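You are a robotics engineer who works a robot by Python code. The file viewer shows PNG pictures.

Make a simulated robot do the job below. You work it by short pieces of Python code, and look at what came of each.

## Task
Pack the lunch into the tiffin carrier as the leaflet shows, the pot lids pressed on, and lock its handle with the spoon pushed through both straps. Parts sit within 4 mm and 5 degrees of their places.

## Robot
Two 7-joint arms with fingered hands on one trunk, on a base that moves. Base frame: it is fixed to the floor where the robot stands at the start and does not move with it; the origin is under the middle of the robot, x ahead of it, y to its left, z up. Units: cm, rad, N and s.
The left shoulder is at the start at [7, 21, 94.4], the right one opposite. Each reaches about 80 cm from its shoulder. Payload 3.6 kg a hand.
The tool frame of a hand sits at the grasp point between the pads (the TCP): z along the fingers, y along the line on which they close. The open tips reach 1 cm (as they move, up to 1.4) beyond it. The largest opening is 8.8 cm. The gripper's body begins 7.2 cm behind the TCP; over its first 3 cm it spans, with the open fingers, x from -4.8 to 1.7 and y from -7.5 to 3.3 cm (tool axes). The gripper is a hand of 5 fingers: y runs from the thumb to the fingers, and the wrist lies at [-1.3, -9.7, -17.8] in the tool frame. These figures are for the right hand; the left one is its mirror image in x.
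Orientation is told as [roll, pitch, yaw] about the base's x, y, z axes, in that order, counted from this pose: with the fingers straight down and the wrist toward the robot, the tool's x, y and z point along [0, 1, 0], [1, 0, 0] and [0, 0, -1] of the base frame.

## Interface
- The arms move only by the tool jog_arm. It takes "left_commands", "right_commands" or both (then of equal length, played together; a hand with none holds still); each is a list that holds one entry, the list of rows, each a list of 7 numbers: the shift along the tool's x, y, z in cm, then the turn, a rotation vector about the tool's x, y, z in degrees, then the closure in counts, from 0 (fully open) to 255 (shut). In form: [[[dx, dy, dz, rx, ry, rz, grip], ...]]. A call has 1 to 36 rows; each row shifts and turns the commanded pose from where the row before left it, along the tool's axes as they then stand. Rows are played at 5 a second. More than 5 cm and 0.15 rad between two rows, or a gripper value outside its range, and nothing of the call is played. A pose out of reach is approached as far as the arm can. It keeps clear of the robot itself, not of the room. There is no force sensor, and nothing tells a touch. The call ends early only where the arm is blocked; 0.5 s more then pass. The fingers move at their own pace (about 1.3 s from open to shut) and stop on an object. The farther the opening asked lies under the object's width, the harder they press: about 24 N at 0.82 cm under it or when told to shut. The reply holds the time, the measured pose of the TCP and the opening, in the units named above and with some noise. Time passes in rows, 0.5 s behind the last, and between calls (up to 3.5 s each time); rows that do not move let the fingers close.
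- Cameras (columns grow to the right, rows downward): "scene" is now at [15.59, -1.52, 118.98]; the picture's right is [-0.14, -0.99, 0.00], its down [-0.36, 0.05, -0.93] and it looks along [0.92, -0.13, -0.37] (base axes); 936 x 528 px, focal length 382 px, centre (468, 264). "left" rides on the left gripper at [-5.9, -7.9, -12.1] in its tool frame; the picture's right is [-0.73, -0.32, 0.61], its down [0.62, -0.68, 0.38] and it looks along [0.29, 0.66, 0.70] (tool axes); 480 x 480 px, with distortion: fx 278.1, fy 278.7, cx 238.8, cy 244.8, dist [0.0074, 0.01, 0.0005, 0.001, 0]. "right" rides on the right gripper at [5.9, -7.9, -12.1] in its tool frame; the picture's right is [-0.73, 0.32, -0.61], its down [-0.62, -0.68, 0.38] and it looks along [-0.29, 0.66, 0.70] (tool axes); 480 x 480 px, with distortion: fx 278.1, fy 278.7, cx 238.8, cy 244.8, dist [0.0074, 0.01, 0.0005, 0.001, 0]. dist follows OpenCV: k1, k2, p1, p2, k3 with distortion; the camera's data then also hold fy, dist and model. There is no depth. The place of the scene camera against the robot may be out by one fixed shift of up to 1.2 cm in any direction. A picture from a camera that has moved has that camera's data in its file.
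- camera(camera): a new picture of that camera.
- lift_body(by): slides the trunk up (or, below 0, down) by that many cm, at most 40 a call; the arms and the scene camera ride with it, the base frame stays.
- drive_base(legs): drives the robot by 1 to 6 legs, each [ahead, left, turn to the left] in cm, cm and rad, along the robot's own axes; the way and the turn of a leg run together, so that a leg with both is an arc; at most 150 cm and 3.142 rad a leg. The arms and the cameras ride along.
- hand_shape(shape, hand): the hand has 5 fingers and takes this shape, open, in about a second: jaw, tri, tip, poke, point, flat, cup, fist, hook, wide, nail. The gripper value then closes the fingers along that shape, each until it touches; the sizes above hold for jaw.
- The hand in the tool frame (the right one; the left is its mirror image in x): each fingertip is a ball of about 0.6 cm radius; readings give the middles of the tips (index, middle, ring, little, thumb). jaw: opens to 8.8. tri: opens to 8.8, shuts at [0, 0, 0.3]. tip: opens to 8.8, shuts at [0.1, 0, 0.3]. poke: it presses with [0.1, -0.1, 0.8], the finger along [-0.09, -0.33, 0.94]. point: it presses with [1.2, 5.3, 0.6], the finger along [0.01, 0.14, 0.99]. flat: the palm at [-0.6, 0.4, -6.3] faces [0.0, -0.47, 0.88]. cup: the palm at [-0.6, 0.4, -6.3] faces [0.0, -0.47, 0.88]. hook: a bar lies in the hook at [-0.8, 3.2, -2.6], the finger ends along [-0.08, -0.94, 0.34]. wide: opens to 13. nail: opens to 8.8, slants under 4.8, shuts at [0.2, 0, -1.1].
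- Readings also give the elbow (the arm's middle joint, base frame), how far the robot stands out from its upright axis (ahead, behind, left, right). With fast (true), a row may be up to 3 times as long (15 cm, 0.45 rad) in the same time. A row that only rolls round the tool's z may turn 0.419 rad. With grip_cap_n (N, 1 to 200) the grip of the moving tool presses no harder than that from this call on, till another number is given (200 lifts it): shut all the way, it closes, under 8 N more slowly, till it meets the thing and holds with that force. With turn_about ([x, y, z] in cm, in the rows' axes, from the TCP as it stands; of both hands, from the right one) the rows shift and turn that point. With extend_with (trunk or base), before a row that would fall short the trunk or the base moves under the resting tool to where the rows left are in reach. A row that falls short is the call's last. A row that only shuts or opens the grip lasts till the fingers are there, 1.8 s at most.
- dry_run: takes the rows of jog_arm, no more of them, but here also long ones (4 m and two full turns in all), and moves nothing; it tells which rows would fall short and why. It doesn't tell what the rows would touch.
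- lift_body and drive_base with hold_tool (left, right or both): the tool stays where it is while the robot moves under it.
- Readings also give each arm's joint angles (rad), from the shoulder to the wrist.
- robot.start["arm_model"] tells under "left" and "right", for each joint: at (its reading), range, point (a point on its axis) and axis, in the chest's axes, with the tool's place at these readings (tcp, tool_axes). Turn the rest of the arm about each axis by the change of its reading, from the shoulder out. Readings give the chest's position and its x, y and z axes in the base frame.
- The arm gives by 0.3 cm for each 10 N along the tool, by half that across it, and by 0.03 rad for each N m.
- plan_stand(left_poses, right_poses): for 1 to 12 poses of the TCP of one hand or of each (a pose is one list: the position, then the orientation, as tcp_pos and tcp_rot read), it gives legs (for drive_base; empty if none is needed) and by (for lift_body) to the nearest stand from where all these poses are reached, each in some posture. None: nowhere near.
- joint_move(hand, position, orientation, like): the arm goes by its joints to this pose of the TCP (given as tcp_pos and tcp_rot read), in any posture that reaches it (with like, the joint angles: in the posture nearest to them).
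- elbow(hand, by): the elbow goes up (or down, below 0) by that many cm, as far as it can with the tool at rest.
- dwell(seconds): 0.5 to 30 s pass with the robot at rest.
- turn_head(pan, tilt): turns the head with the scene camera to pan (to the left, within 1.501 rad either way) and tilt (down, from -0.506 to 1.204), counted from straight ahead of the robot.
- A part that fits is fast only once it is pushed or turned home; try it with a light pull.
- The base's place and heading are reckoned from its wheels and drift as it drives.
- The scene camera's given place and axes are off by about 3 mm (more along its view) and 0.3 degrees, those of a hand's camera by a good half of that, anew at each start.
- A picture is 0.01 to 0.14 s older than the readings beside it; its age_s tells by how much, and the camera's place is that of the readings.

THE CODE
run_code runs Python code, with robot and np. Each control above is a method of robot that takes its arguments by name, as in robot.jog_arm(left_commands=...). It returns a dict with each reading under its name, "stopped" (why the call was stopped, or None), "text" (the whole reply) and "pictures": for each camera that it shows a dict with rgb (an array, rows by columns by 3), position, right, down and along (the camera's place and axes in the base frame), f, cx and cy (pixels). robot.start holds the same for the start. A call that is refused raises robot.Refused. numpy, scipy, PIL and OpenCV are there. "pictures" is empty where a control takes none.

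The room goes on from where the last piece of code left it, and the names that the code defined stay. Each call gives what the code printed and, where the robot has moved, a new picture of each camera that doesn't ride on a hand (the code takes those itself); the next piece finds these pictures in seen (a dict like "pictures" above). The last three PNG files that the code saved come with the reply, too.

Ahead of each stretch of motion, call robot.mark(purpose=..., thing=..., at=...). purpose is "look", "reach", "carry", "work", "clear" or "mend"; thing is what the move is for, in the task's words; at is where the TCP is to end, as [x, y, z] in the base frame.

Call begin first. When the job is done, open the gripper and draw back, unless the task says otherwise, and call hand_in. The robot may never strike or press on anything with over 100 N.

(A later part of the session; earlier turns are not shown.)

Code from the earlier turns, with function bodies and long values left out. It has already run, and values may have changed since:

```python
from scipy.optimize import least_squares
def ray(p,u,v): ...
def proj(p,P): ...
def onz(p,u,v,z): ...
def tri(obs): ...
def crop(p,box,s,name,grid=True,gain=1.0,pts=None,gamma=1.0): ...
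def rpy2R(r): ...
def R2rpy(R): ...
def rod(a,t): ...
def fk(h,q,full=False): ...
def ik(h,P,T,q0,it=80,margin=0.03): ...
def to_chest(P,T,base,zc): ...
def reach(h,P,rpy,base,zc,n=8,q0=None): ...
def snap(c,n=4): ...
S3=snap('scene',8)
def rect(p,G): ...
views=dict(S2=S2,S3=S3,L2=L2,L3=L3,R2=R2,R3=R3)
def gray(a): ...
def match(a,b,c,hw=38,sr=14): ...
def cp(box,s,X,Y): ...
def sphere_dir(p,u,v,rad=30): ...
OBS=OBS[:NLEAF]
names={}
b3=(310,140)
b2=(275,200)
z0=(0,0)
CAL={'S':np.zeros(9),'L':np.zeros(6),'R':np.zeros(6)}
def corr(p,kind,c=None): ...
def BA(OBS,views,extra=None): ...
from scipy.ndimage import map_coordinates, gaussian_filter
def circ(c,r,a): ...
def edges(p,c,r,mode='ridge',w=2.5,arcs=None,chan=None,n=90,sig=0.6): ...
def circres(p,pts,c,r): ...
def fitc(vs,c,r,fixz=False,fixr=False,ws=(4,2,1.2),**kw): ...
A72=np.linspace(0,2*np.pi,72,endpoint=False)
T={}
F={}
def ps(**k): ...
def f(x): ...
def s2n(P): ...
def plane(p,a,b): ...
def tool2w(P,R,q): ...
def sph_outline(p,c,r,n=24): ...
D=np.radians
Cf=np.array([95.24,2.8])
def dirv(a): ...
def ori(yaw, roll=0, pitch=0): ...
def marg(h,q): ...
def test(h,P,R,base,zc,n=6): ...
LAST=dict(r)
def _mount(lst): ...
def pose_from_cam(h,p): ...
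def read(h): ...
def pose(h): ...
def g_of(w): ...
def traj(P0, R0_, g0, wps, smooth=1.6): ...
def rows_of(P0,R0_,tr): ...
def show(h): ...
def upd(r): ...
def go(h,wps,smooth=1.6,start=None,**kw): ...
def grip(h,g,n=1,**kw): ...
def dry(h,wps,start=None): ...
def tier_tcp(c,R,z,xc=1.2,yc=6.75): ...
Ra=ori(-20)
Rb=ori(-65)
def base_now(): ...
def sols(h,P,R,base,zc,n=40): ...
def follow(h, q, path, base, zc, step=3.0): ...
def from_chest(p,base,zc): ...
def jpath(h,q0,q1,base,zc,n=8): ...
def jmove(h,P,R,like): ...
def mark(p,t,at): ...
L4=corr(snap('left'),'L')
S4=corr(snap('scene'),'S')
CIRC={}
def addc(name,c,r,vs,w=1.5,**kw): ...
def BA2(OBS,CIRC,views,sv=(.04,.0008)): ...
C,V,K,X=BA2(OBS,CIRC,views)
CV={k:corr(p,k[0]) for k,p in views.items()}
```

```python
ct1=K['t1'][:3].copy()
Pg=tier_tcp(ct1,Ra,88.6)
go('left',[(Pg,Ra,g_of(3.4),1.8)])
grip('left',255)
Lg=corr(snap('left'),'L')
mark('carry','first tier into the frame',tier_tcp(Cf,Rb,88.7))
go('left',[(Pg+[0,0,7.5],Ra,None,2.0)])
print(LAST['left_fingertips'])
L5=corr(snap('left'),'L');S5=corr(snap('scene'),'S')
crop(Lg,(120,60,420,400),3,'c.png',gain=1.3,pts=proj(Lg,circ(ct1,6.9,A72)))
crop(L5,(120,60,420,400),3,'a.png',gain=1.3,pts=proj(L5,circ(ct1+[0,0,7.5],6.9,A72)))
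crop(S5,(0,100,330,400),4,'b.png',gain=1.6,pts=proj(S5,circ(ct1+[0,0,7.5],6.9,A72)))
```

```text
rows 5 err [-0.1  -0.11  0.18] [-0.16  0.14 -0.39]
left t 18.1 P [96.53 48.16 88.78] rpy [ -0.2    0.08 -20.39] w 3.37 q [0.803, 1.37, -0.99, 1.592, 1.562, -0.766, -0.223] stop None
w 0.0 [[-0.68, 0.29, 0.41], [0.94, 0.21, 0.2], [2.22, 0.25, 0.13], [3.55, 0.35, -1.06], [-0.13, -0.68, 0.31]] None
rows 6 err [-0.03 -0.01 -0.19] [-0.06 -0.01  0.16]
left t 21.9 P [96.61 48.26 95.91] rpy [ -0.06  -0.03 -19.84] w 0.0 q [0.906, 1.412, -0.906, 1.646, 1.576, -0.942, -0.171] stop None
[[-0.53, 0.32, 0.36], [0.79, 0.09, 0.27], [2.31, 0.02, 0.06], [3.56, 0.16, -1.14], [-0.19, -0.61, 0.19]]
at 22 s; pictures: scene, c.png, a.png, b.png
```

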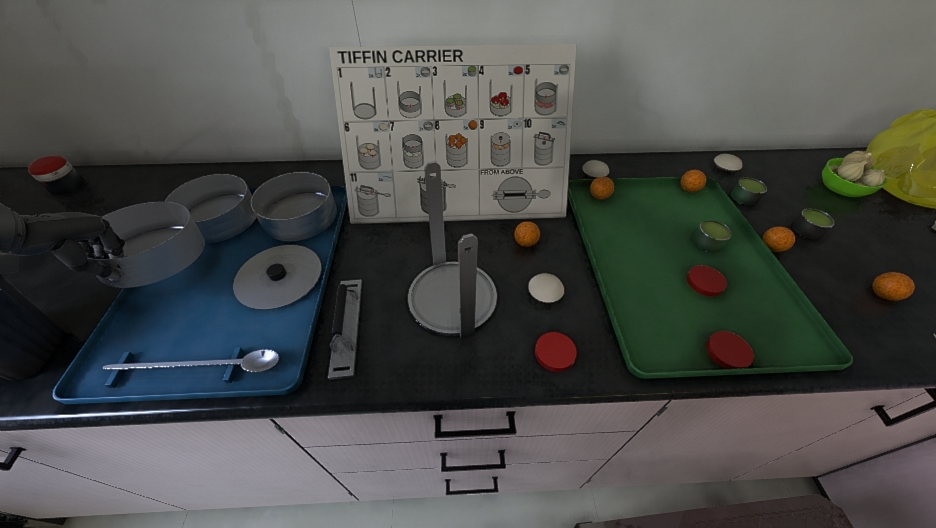

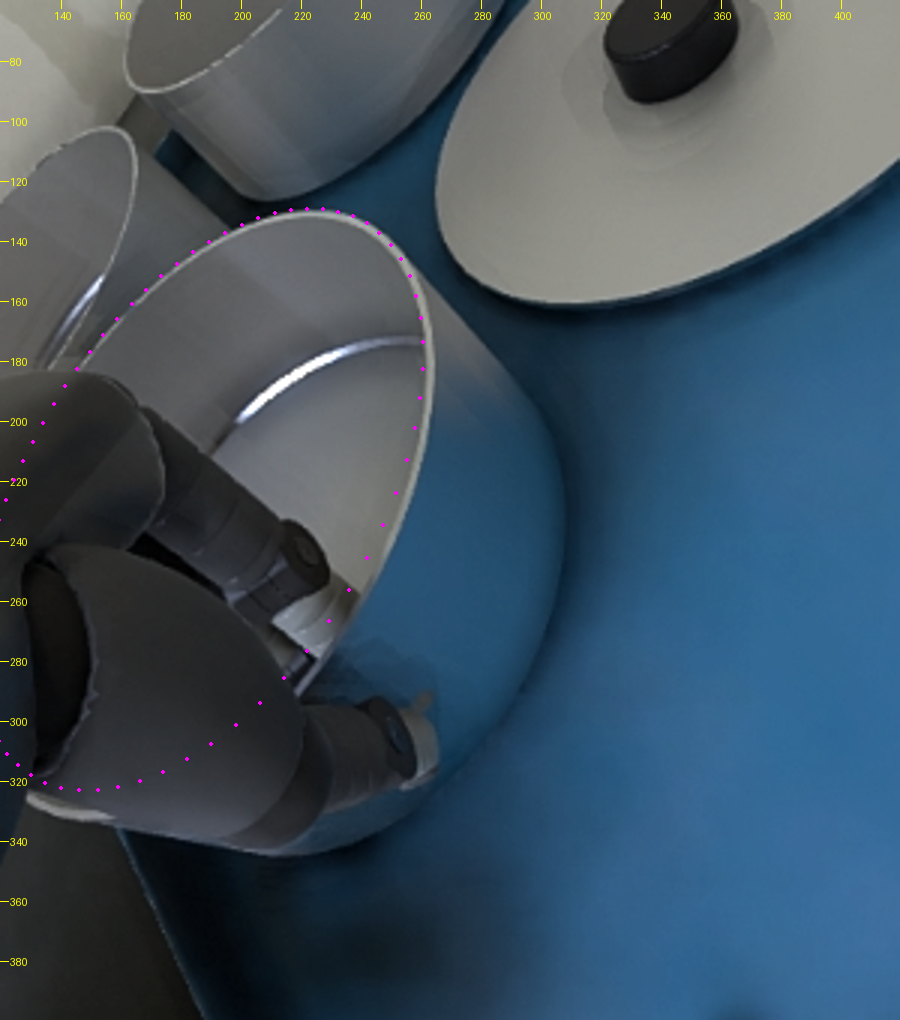

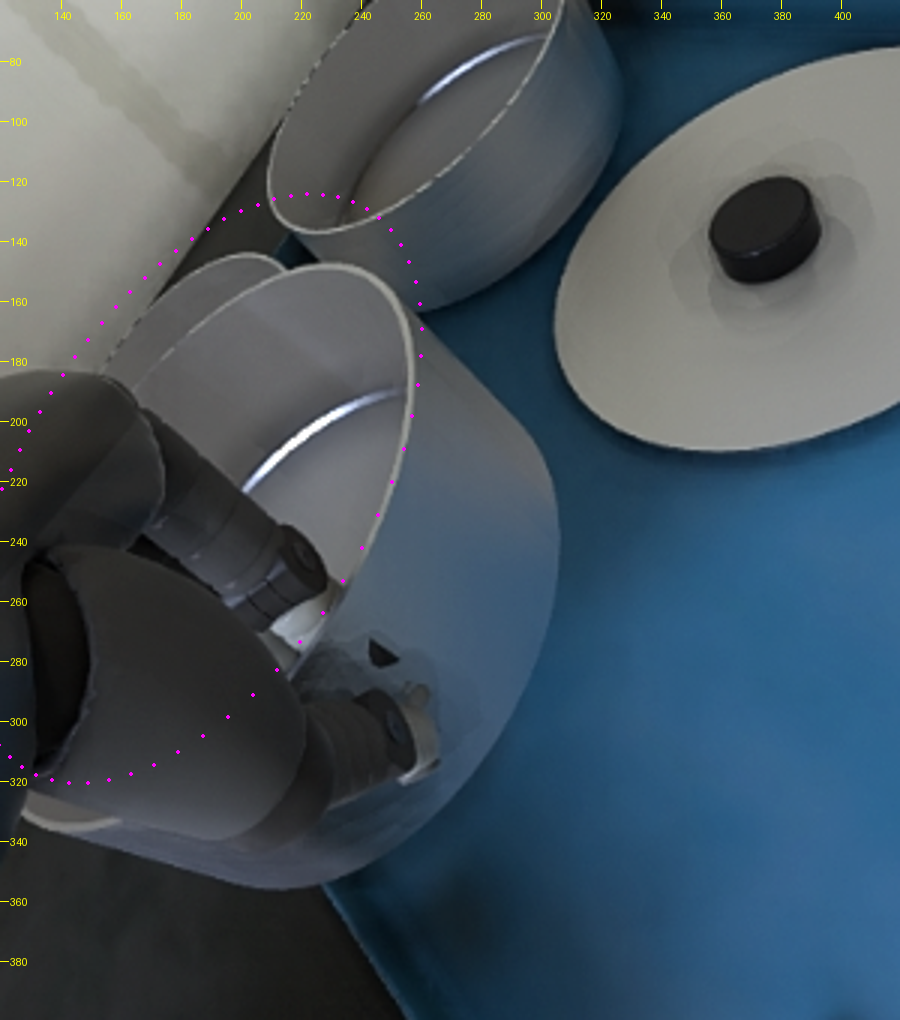

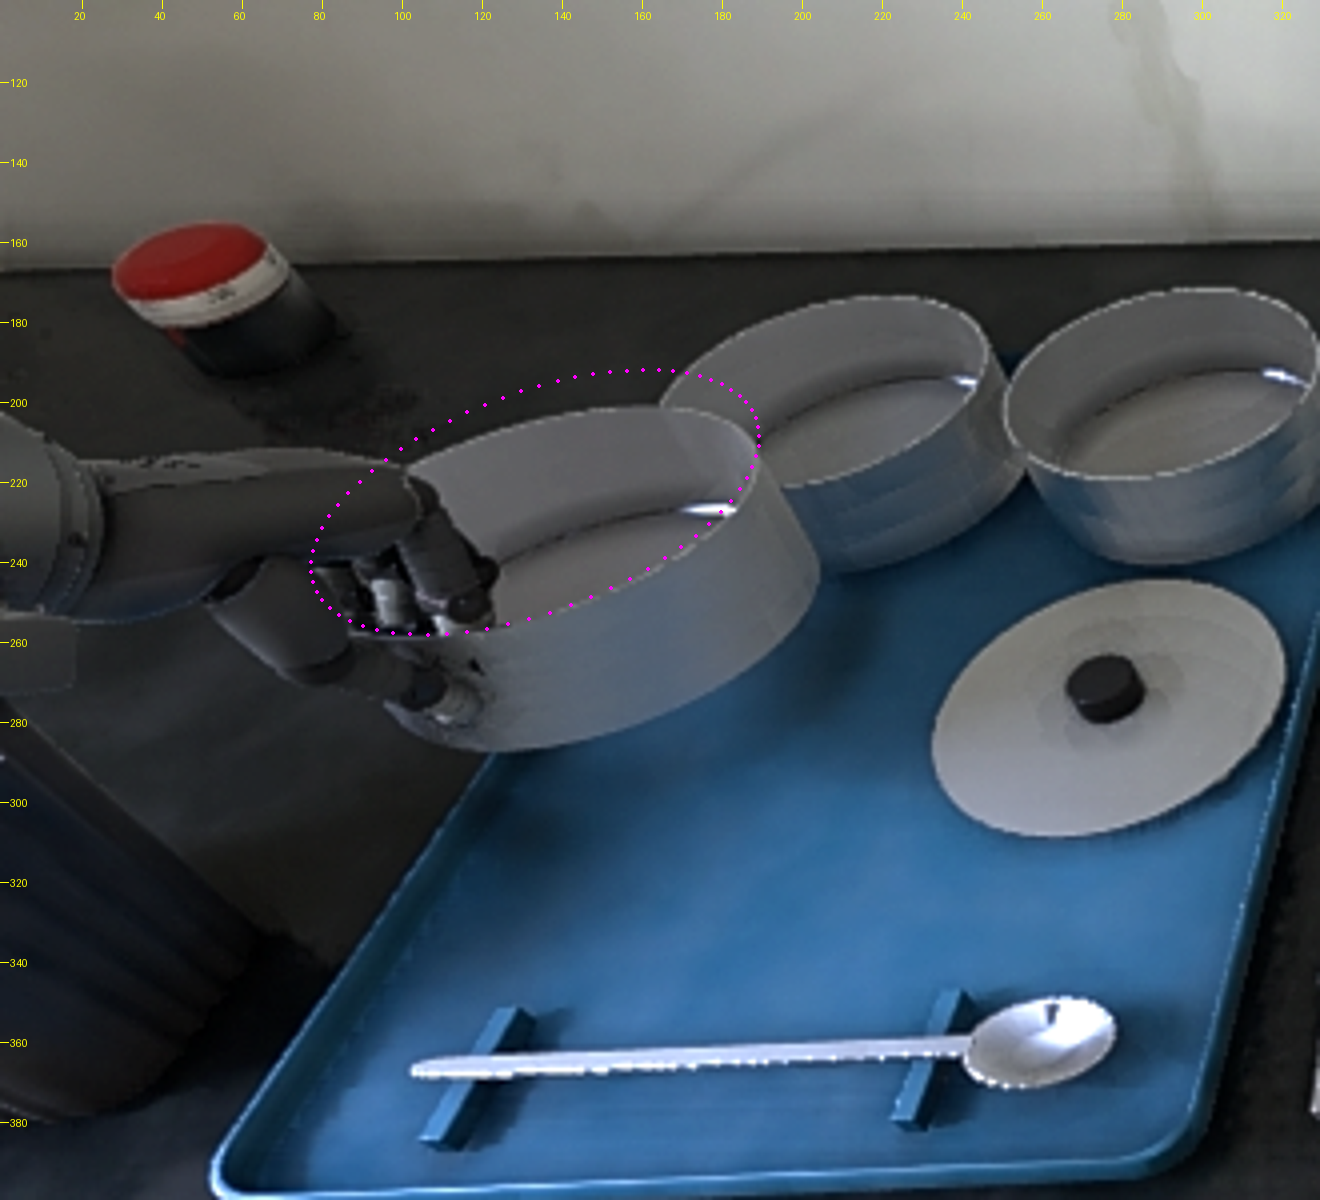

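```python
def nrm(t): 
    n=np.array([t[0],t[1],1.]);return n/np.linalg.norm(n)
def circ3(c,n,r,a):
    e1=np.array([1.,0,0])-n*n[0];e1/=np.linalg.norm(e1);e2=np.cross(n,e1);return c+r*(np.outer(np.cos(a),e1)+np.outer(np.sin(a),e2))
def edges3(p,c,n,r,mode='ridge',w=2.5,arcs=None,chan=None,N=120,sig=0.6,thr=1.5,mask=None):
    a=np.linspace(0,2*np.pi,N,endpoint=False)
    if arcs is not None:
        dg=np.degrees(a);a=a[np.any([((dg-lo)%360)<=(hi-lo) for lo,hi in arcs],0)]
    g=p['rgb'].astype(float);g=g.mean(2) if chan is None else g@np.array(chan,float)
    g=gaussian_filter(g,sig)
    q=proj(p,circ3(c,n,r,a));t=proj(p,circ3(c,n,r,a+.01))-q;nn=np.c_[t[:,1],-t[:,0]];nn/=np.linalg.norm(nn,axis=1)[:,None]
    nn*=np.sign(np.sum(nn*(q-q.mean(0) if arcs is None else q-proj(p,c)),1))[:,None]
    k=int(round(w*10));s=np.arange(-k-20,k+21)*.1;out=[];h,wd=g.shape
    for qi,ni in zip(q,nn):
        if not(4<qi[0]<wd-4 and 4<qi[1]<h-4):continue
        if mask is not None and mask[int(qi[1]),int(qi[0])]:continue
        xy=qi+s[:,None]*ni;v=map_coordinates(g,[xy[:,1],xy[:,0]],order=3,mode='nearest',prefilter=False)
        if mode=='ridge': sc_=v[20:-20]-.5*(v[:-40]+v[40:])
        elif mode=='fall': sc_=(v[15:-25]-v[25:-15])
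        elif mode=='rise': sc_=-(v[15:-25]-v[25:-15])
        else: sc_=abs(v[15:-25]-v[25:-15])
        i=np.argmax(sc_)
        if 0<i<len(sc_)-1 and sc_[i]>thr: out.append(qi+s[20+i]*ni)
    return np.array(out).reshape(-1,2)
A361=np.linspace(0,2*np.pi,241)
def res3(p,pts,c,n,r):
    q=proj(p,circ3(c,n,r,A361))
    d=pts[:,None]-q[None,:-1];i=np.argmin((d**2).sum(2),1);t=q[i+1]-q[i];t/=np.linalg.norm(t,axis=1)[:,None]
    e=pts-q[i];return e[:,0]*t[:,1]-e[:,1]*t[:,0]
def fit3(vs,c,n,r,ws=(5,3,2,1.2),man=None,sr=1e-3,sn=10,sz=100,**kw):
    x=np.r_[c,n[0]/n[2],n[1]/n[2],r];x0=x.copy()
    for it,w in enumerate(([None] if man else [])+list(ws)):
        if w is None: E=[(p,np.array(q,float)) for p,q in man]
        else:
            E=[]
            for v in vs:
                p,o_=(v if isinstance(v,tuple) else (v,{}))
                E.append((p,edges3(p,x[:3],nrm(x[3:5]),x[5],w=w,**{**kw,**o_})))
        def f(x): return np.concatenate([res3(p,e,x[:3],nrm(x[3:5]),x[5]) for p,e in E if len(e)]+[[(x[5]-x0[5])/sr,(x[2]-x0[2])/sz],(x[3:5]-x0[3:5])/sn])
        s=least_squares(f,x,loss='linear' if w is None else 'cauchy',f_scale=.4);x=s.x
    print('c',x[:3],'tilt(deg x,y)',np.degrees(np.arctan(x[3:5])),'r %.3f'%x[5],'med %.2f'%np.median(abs(s.fun)),[len(e) for p,e in E])
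    return x[:3],nrm(x[3:5]),x[5]
UP=np.array([0,0,1.])
bL=(120,60);bS=(0,100)
man=[(L5,[cp(bL,3,*q) for q in [(135,392),(230,300),(330,265),(400,300),(411,390),(385,500),(330,615),(295,678),(70,826),(110,822)]]),(S5,[cp(bS,4,*q) for q in [(420,462),(520,422),(640,406),(730,422),(758,465),(700,540),(600,597),(500,627),(400,636)]])]
c,n,rr=fit3([(L5,dict(arcs=[(170,370)])),(S5,dict(arcs=[(170,390)]))],ct1+[0,0,7],UP,6.9,man=man,ws=(2,1.2))
P,R=pose('left');cin=R.T@(c-P);nin=R.T@n;print(cin,nin)
crop(L5,(120,60,420,400),3,'a.png',gain=1.3,pts=proj(L5,circ3(c,n,6.9,A72)))
```

```text
c [103.39  48.    97.59] tilt(deg x,y) [ 6.62 -1.4 ] r 6.900 med 0.10 [52, 65]
[ 2.06  6.47 -1.67] [ 0.02  0.12 -0.99]
at 22 s; pictures: a.png
```

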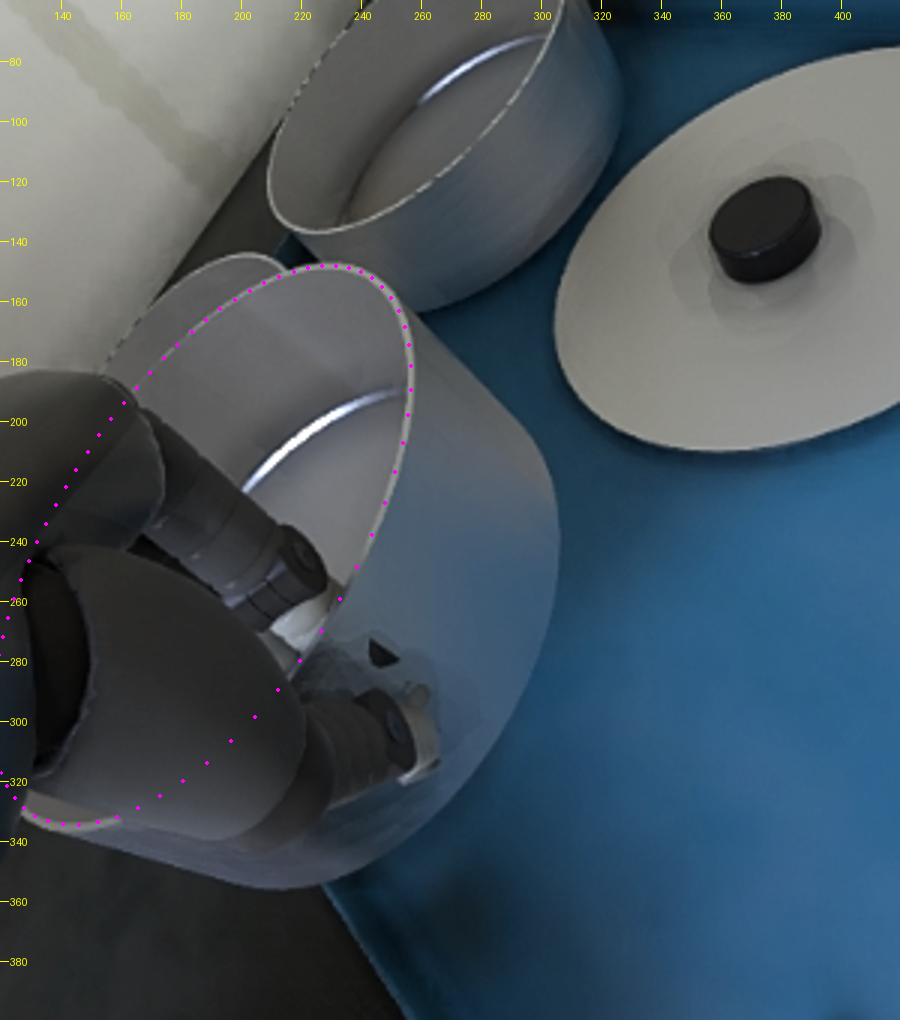

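```python
S2c,S3c=CV['S2'],CV['S3']
def frame_edges(x):
    cx,cy,a,ri,t,w,zt,zh,hw,hh,z0_=x;u=np.array([np.cos(a),np.sin(a),0]);v=np.array([-np.sin(a),np.cos(a),0]);c=np.array([cx,cy,0.]);E=[]
    for s in (-1,1):
        for rr in (ri,ri+t):
            b=c+s*rr*u
            pr=[(-w/2,z0_),(-w/2,zt-.7),(-w/2+.55,zt),(w/2-.55,zt),(w/2,zt-.7),(w/2,z0_)]
            pl=[b+p*v+[0,0,q] for p,q in pr];E+=list(zip(pl[:-1],pl[1:]))
            pl=[b+p*hw/2*v+[0,0,zh+q*hh/2] for p,q in ((-1,-1),(1,-1),(1,1),(-1,1),(-1,-1))];E+=list(zip(pl[:-1],pl[1:]))
    return E
def dots(E,st=0.25): return np.vstack([np.linspace(a,b,max(2,int(np.linalg.norm(np.array(a)-b)/st)+1)) for a,b in E])
print('near top',tri([(S2c,*cp(b2,5,1200,311.5)),(S3c,*cp(b3,6,944.5,561))]))
print('far top',tri([(S2c,*cp(b2,5,980,68)),(S3c,*cp(b3,6,728,121))]))
print('near foot',tri([(S2c,*cp(b2,5,1098,1278)),(S3c,*cp(b3,6,903,1170))]),onz(S2c,*cp(b2,5,1199,1261),85.4),onz(S2c,*cp(b2,5,1098,1278),85.4))
fx=[95.45,2.73,D(12.95),7.3,0.3,2.1,105.75,104.15,0.85,0.85,85.4]
crop(S2c,(450,200,540,310),12,'a.png',gain=1.5,pts=proj(S2c,dots(frame_edges(fx))))
crop(S3c,(410,150,500,270),12,'b.png',gain=1.5,pts=proj(S3c,dots(frame_edges(fx))))
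crop(S2c,(440,340,540,465),10,'c.png',gain=1.7,pts=proj(S2c,dots(frame_edges(fx))))
```

```text
near top (array([ 88.02,   1.02, 106.3 ]), [0.01, 0.01])
far top (array([102.37,   4.34, 106.37]), [0.0, 0.0])
near foot (array([88.22,  2.02, 84.82]), [0.01, 0.01]) [88.11 -0.02 85.4 ] [87.72  2.06 85.4 ]
at 22 s; pictures: a.png, b.png, c.png
```

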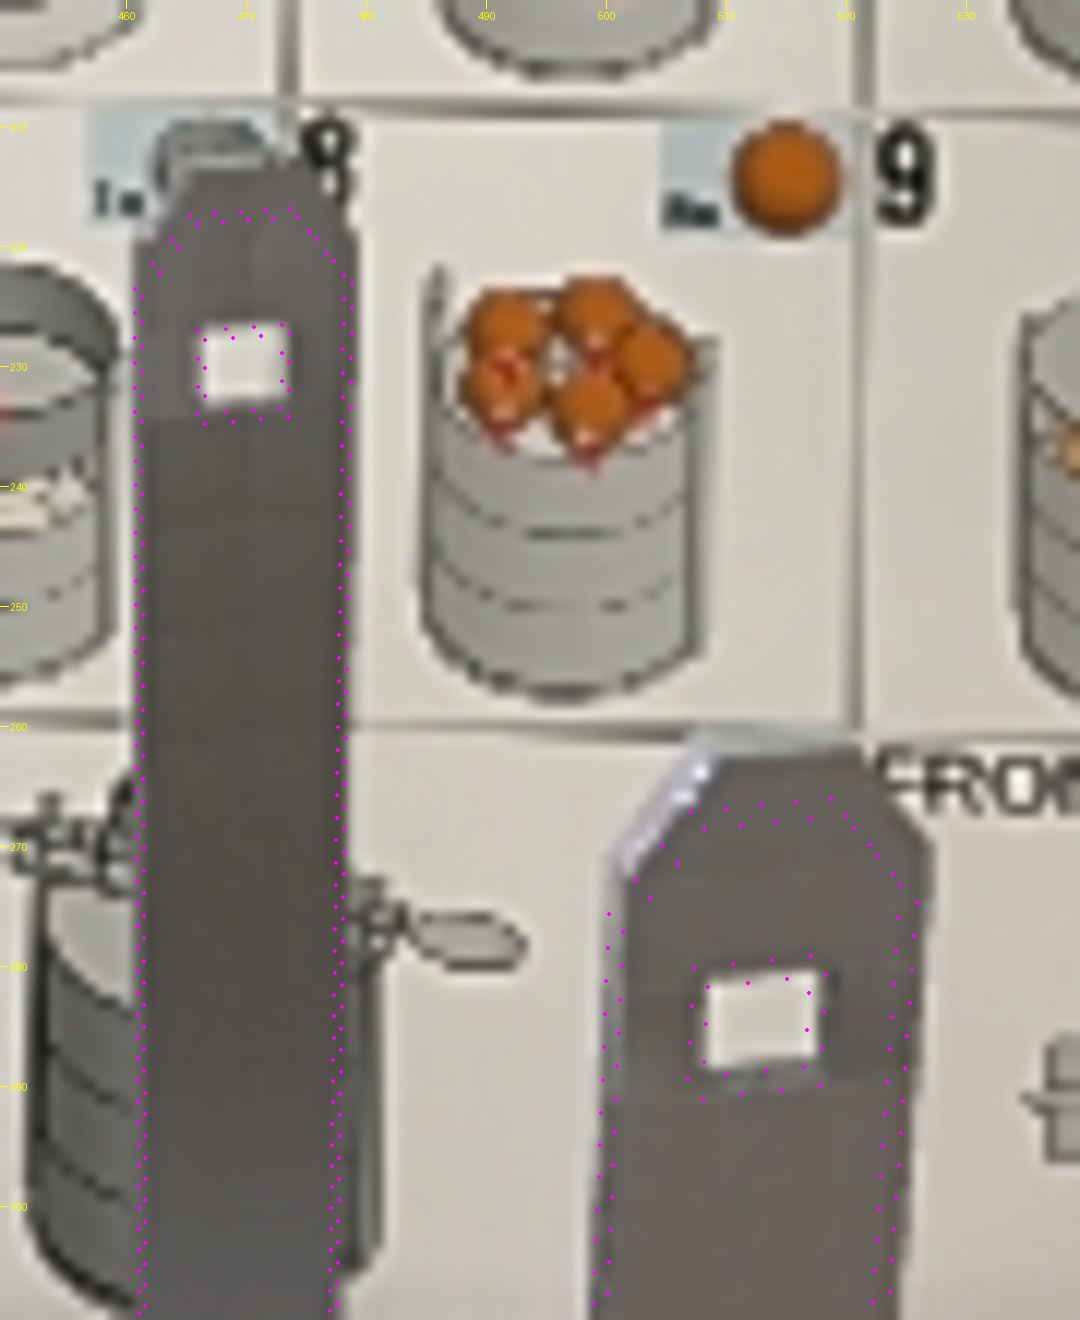

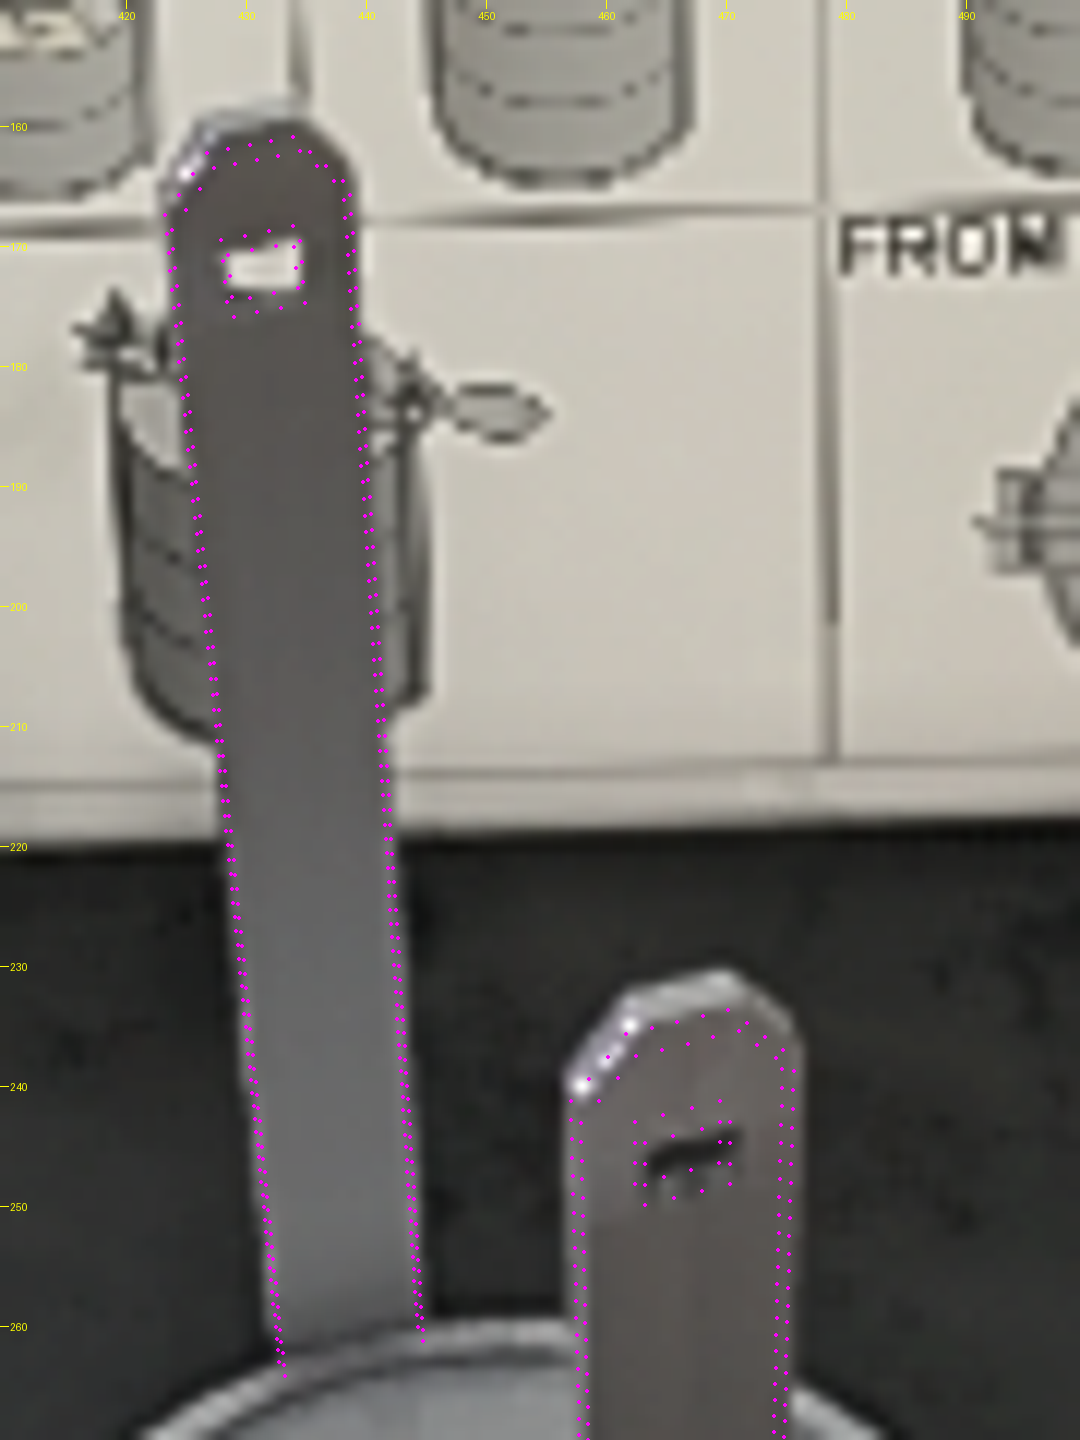

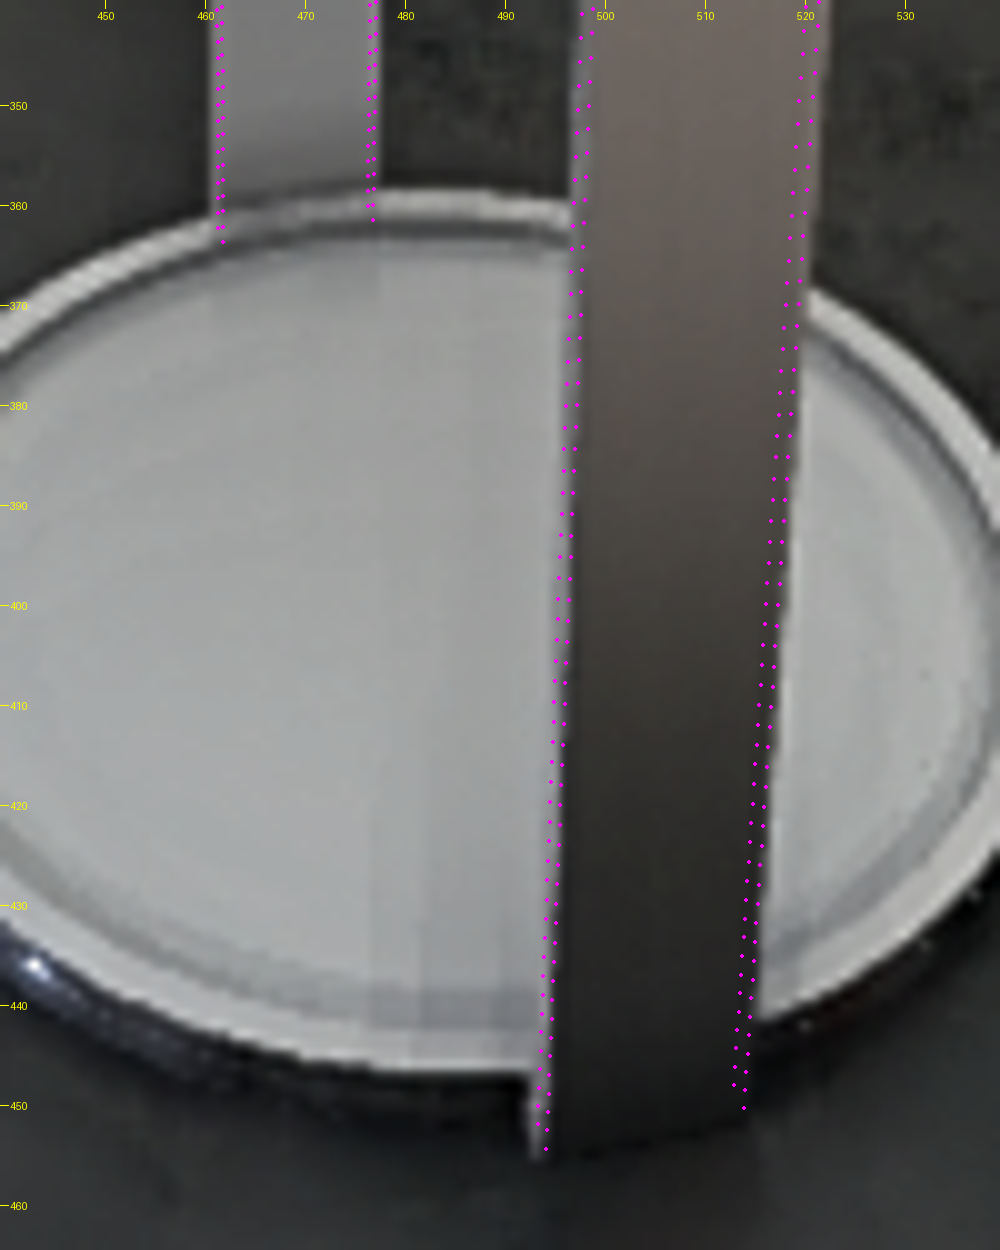

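```python
Cf=np.array([95.4,2.73]);UA=D(12.95);U=np.array([*dirv(UA),0]);Vv=np.array([*dirv(UA+np.pi/2),0])
def uvz(u,v,z): return np.array([*Cf,0])+u*U+v*Vv+[0,0,z]
def touv(P): d=np.array(P)-[*Cf,0];return np.array([d@U,d@Vv,d[2]])
def level(Rn,nin):
    a=Rn@nin;ax=np.cross(a,UP);s=np.linalg.norm(ax)
    return Rn if s<1e-9 else rod(ax/s,np.arctan2(s,a@UP))@Rn
def hold(c,Rn,cin,nin,g=None,v=None):
    R=level(Rn,nin);return (np.array(c,float)-R@cin,R,g,v)
Rb=ori(-58)
wps=[hold([101,36,99.5],ori(-32),cin,nin),hold(uvz(0,15,98.5),Rb,cin,nin),hold(uvz(0,7,97.5),Rb,cin,nin,None,2.5),hold(uvz(0,4.5,94.5),Rb,cin,nin,None,1.5)]
print(dry('left',wps+[hold(uvz(0,0,91),Rb,cin,nin)]))
go('left',wps)
P,R=pose('left')
L6=corr(snap('left'),'L');S6=corr(snap('scene'),'S')
c,n=P+R@cin,R@nin
fx=[95.4,2.73,D(12.95),7.23,0.3,2.2,106.2,104.15,0.9,0.8,85.4]
crop(L6,(0,0,480,480),2.5,'a.png',gain=1.3,pts=np.vstack([proj(L6,circ3(c,n,6.9,A72)),proj(L6,dots(frame_edges(fx),1.)),proj(L6,circ3(K['ring'][:3],UP,7.22,A72))]))
crop(S6,(280,140,540,360),5,'b.png',gain=1.6,pts=proj(S6,circ3(c,n,6.9,A72)))
```

```text
every row is in reach
left fingertips at the last pose, as now bent (base frame): [[90.2, 6.4, 88.3], [91.2, 7.2, 88.5], [92.4, 8.1, 88.7], [93.4, 8.7, 89.8], [90.1, 7.4, 88.4]]
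rows 15 err [-0.01  0.02  0.26] [0.19 0.02 0.02]
left t 25.5 P [89.36 11.34 92.31] rpy [  0.97  -6.56 -58.04] w 0.0 q [0.93, 0.86, -1.1, 2.166, 1.054, -1.009, 0.197] stop None
at 26 s; pictures: scene, a.png, b.png
```

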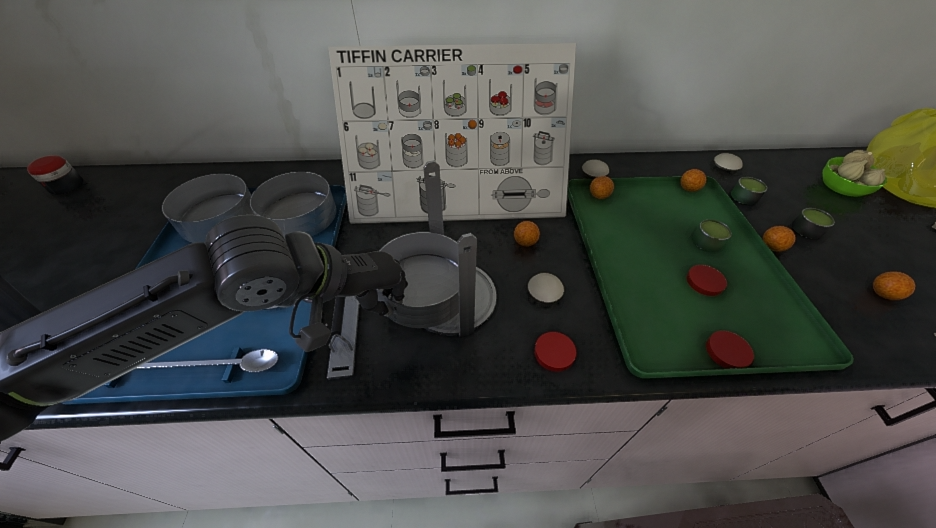

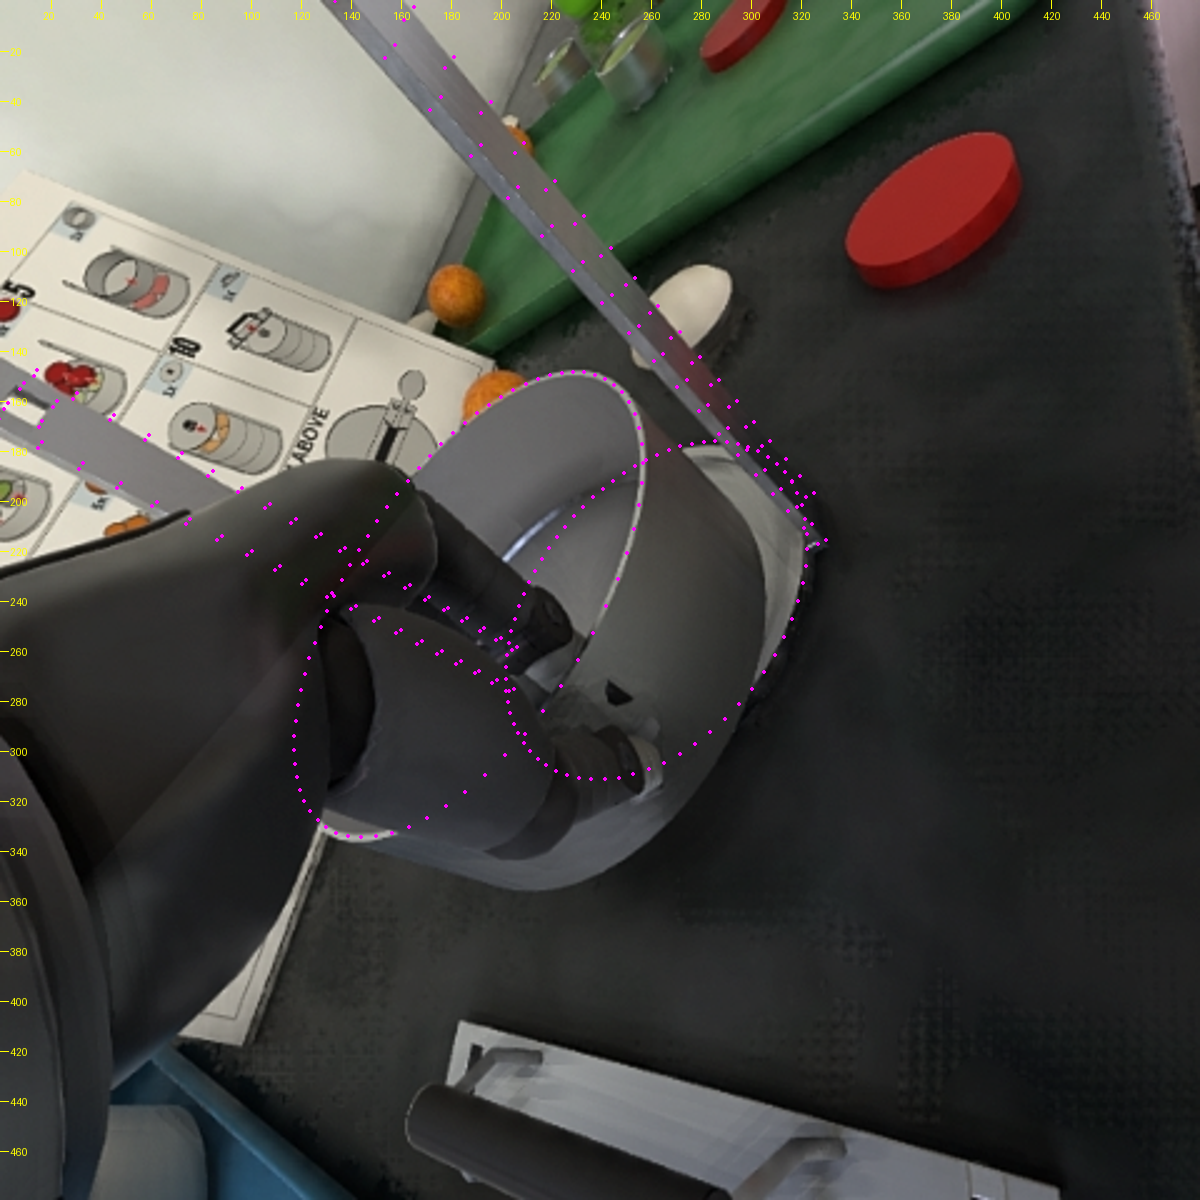

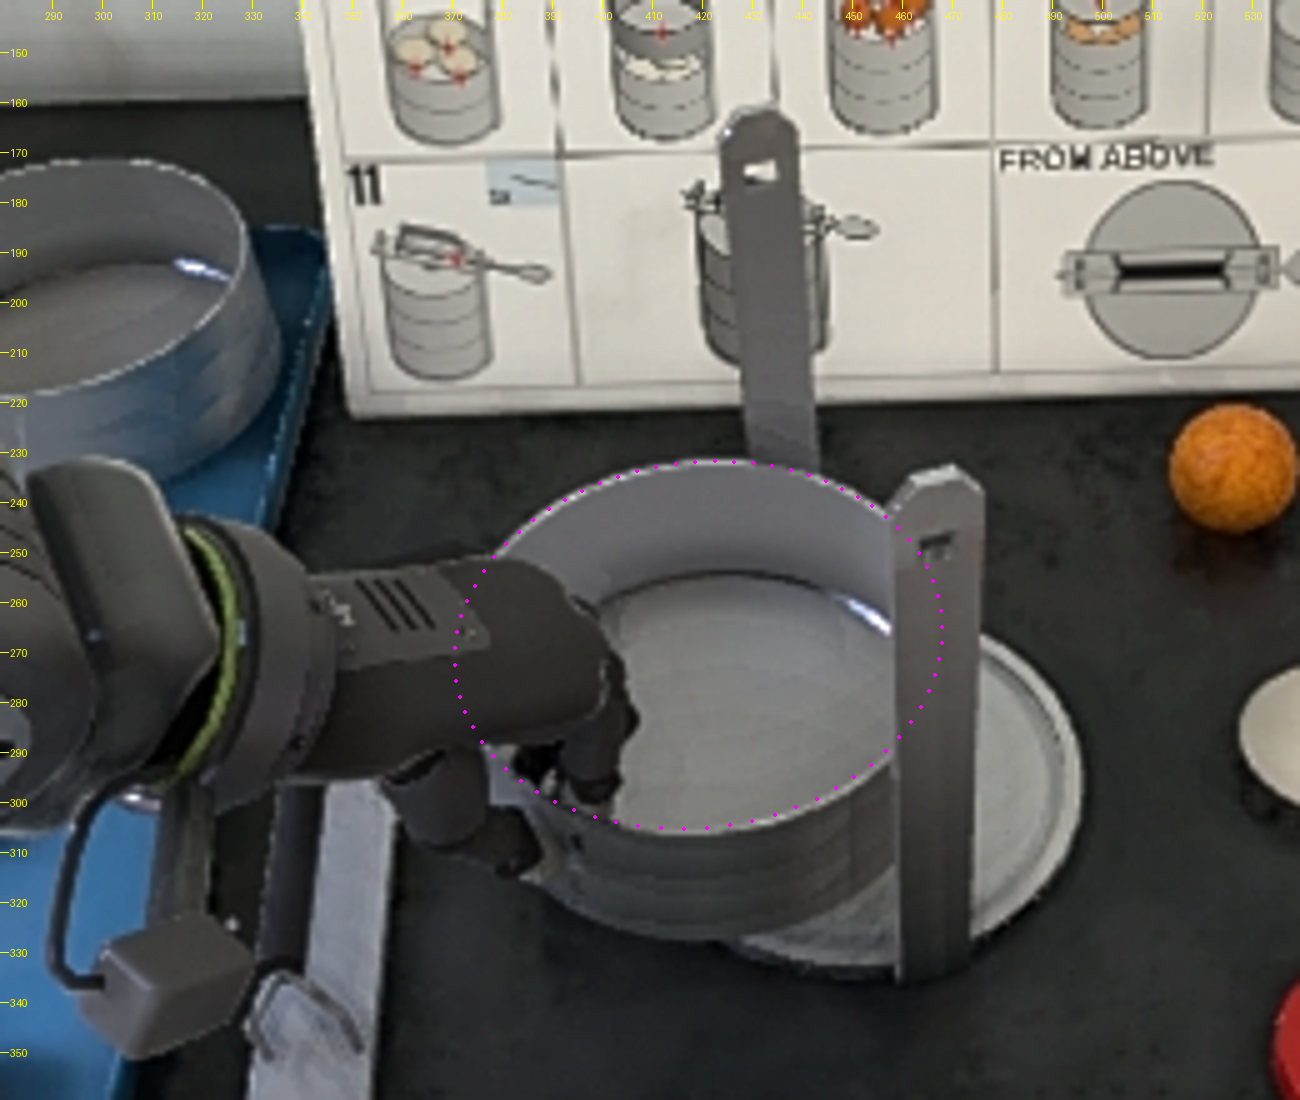

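```python
def seg_edges(p,A,B,w=4,N=25,mode='abs',sig=0.6,thr=3,chan=None):
    g=p['rgb'].astype(float);g=gaussian_filter(g.mean(2) if chan is None else g@np.array(chan,float),sig)
    Pw=np.linspace(A,B,N);q=proj(p,Pw);t=q[-1]-q[0];t/=np.linalg.norm(t);ni=np.array([t[1],-t[0]])
    k=int(round(w*10));s=np.arange(-k-20,k+21)*.1;out=[];h,wd=g.shape
    for qi in q:
        if not(4<qi[0]<wd-4 and 4<qi[1]<h-4):continue
        xy=qi+s[:,None]*ni;v=map_coordinates(g,[xy[:,1],xy[:,0]],order=3,mode='nearest',prefilter=False)
        sc_=abs(v[15:-25]-v[25:-15]);i=np.argmax(sc_)
        if 0<i<len(sc_)-1 and sc_[i]>thr: out.append(qi+s[20+i]*ni)
    return np.array(out).reshape(-1,2)
def strap_pt(x,s,outer,side,z):
    cx,cy,a,ri,t,w=x[:6];return np.array([cx,cy,z])+s*(ri+t*outer)*np.array([np.cos(a),np.sin(a),0])+side*w/2*np.array([-np.sin(a),np.cos(a),0])
def sil(p,x,s):
    # the two vertical edges of strap s that form its outline
    cs_=[(o_,sd) for o_ in (0,1) for sd in (-1,1)];an=[]
    c0=strap_pt(x,s,.5,0,0)-p['position']
    for o_,sd in cs_:
        d=strap_pt(x,s,o_,sd,0)-p['position'];an.append(np.arctan2(c0[0]*d[1]-c0[1]*d[0],c0[:2]@d[:2]))
    return cs_[int(np.argmin(an))],cs_[int(np.argmax(an))]
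def lineres(p,pts,A,B):
    n=np.cross(A-p['position'],B-p['position']);n/=np.linalg.norm(n)
    return np.array([ray(p,*q)[1]@n for q in pts])*p['f']
LINES=[]
def addl(k,s,z0_,z1_,w=2.5,shift=(0,0,0)):
    p=CV[k]
    for o_,sd in sil(p,fx,s):
        A=strap_pt(fx,s,o_,sd,z0_)+shift;B=strap_pt(fx,s,o_,sd,z1_)+shift
        pts=seg_edges(p,A,B,w=w)
        if len(pts)<6:continue
        r_=lineres(p,pts,A,B);tt=np.arange(len(pts));ok=abs(r_-np.median(r_))<1.2
        ok=abs(r_-np.polyval(np.polyfit(tt[ok],r_[ok],1),tt))<.4
        print(k,s,o_,sd,ok.sum(),np.round(np.median(r_),2));LINES.append((k,s,o_,sd,pts[ok]))
views['L6']=L6['raw'];views['S6']=S6['raw'];CV['L6']=L6;CV['S6']=S6
for k in('S2','S3'):addl(k,-1,87,104,1.5);addl(k,1,87,104,1.5)
addl('L6',-1,88,97,2.5,0.2*U);addl('L6',1,99,103.5,3,0.2*U)
addc('ring',K['ring'][:3]+0.2*U,K['ring'][3],[('L6',dict(arcs=[(150,182),(215,250)]))],mode='fall')
addc('l1',K['l1'][:3],K['l1'][3],['L6','S6'],mode='fall',chan=[1,0,0])
addc('t3',K['t3'][:3],K['t3'][3],['S6'])
OBS[names['o2']]['L6']=sphere_dir(L6['raw'],182,117,20)[0]
crop(L6,(140,390,460,480),5,'a.png',gain=1.4,pts=proj(L6,[X[names[n]] for n in('hFR','hFL','hNR','slotN')]))
crop(L6,(120,0,420,300),4,'b.png',gain=1.4,pts=np.vstack([l[4] for l in LINES if l[0]=='L6']+[CIRC[n]['obs']['L6'] for n in('ring','l1')]))
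crop(L6,(0,130,110,230),10,'c.png',gain=1.2,pts=np.vstack([l[4] for l in LINES if l[0]=='L6']))
```

```text
S2 -1 1 -1 25 0.55
S2 -1 0 1 12 0.59
S2 1 0 -1 18 -0.1
S2 1 1 1 19 -0.0
S3 -1 1 -1 24 0.2
S3 -1 0 1 22 0.99
S3 1 0 -1 20 0.0
S3 1 1 1 20 -0.25
L6 -1 1 -1 16 1.78
L6 -1 0 1 19 0.43
L6 1 0 -1 22 -0.57
L6 1 1 1 13 -1.23
at 26 s; pictures: a.png, b.png, c.png
```

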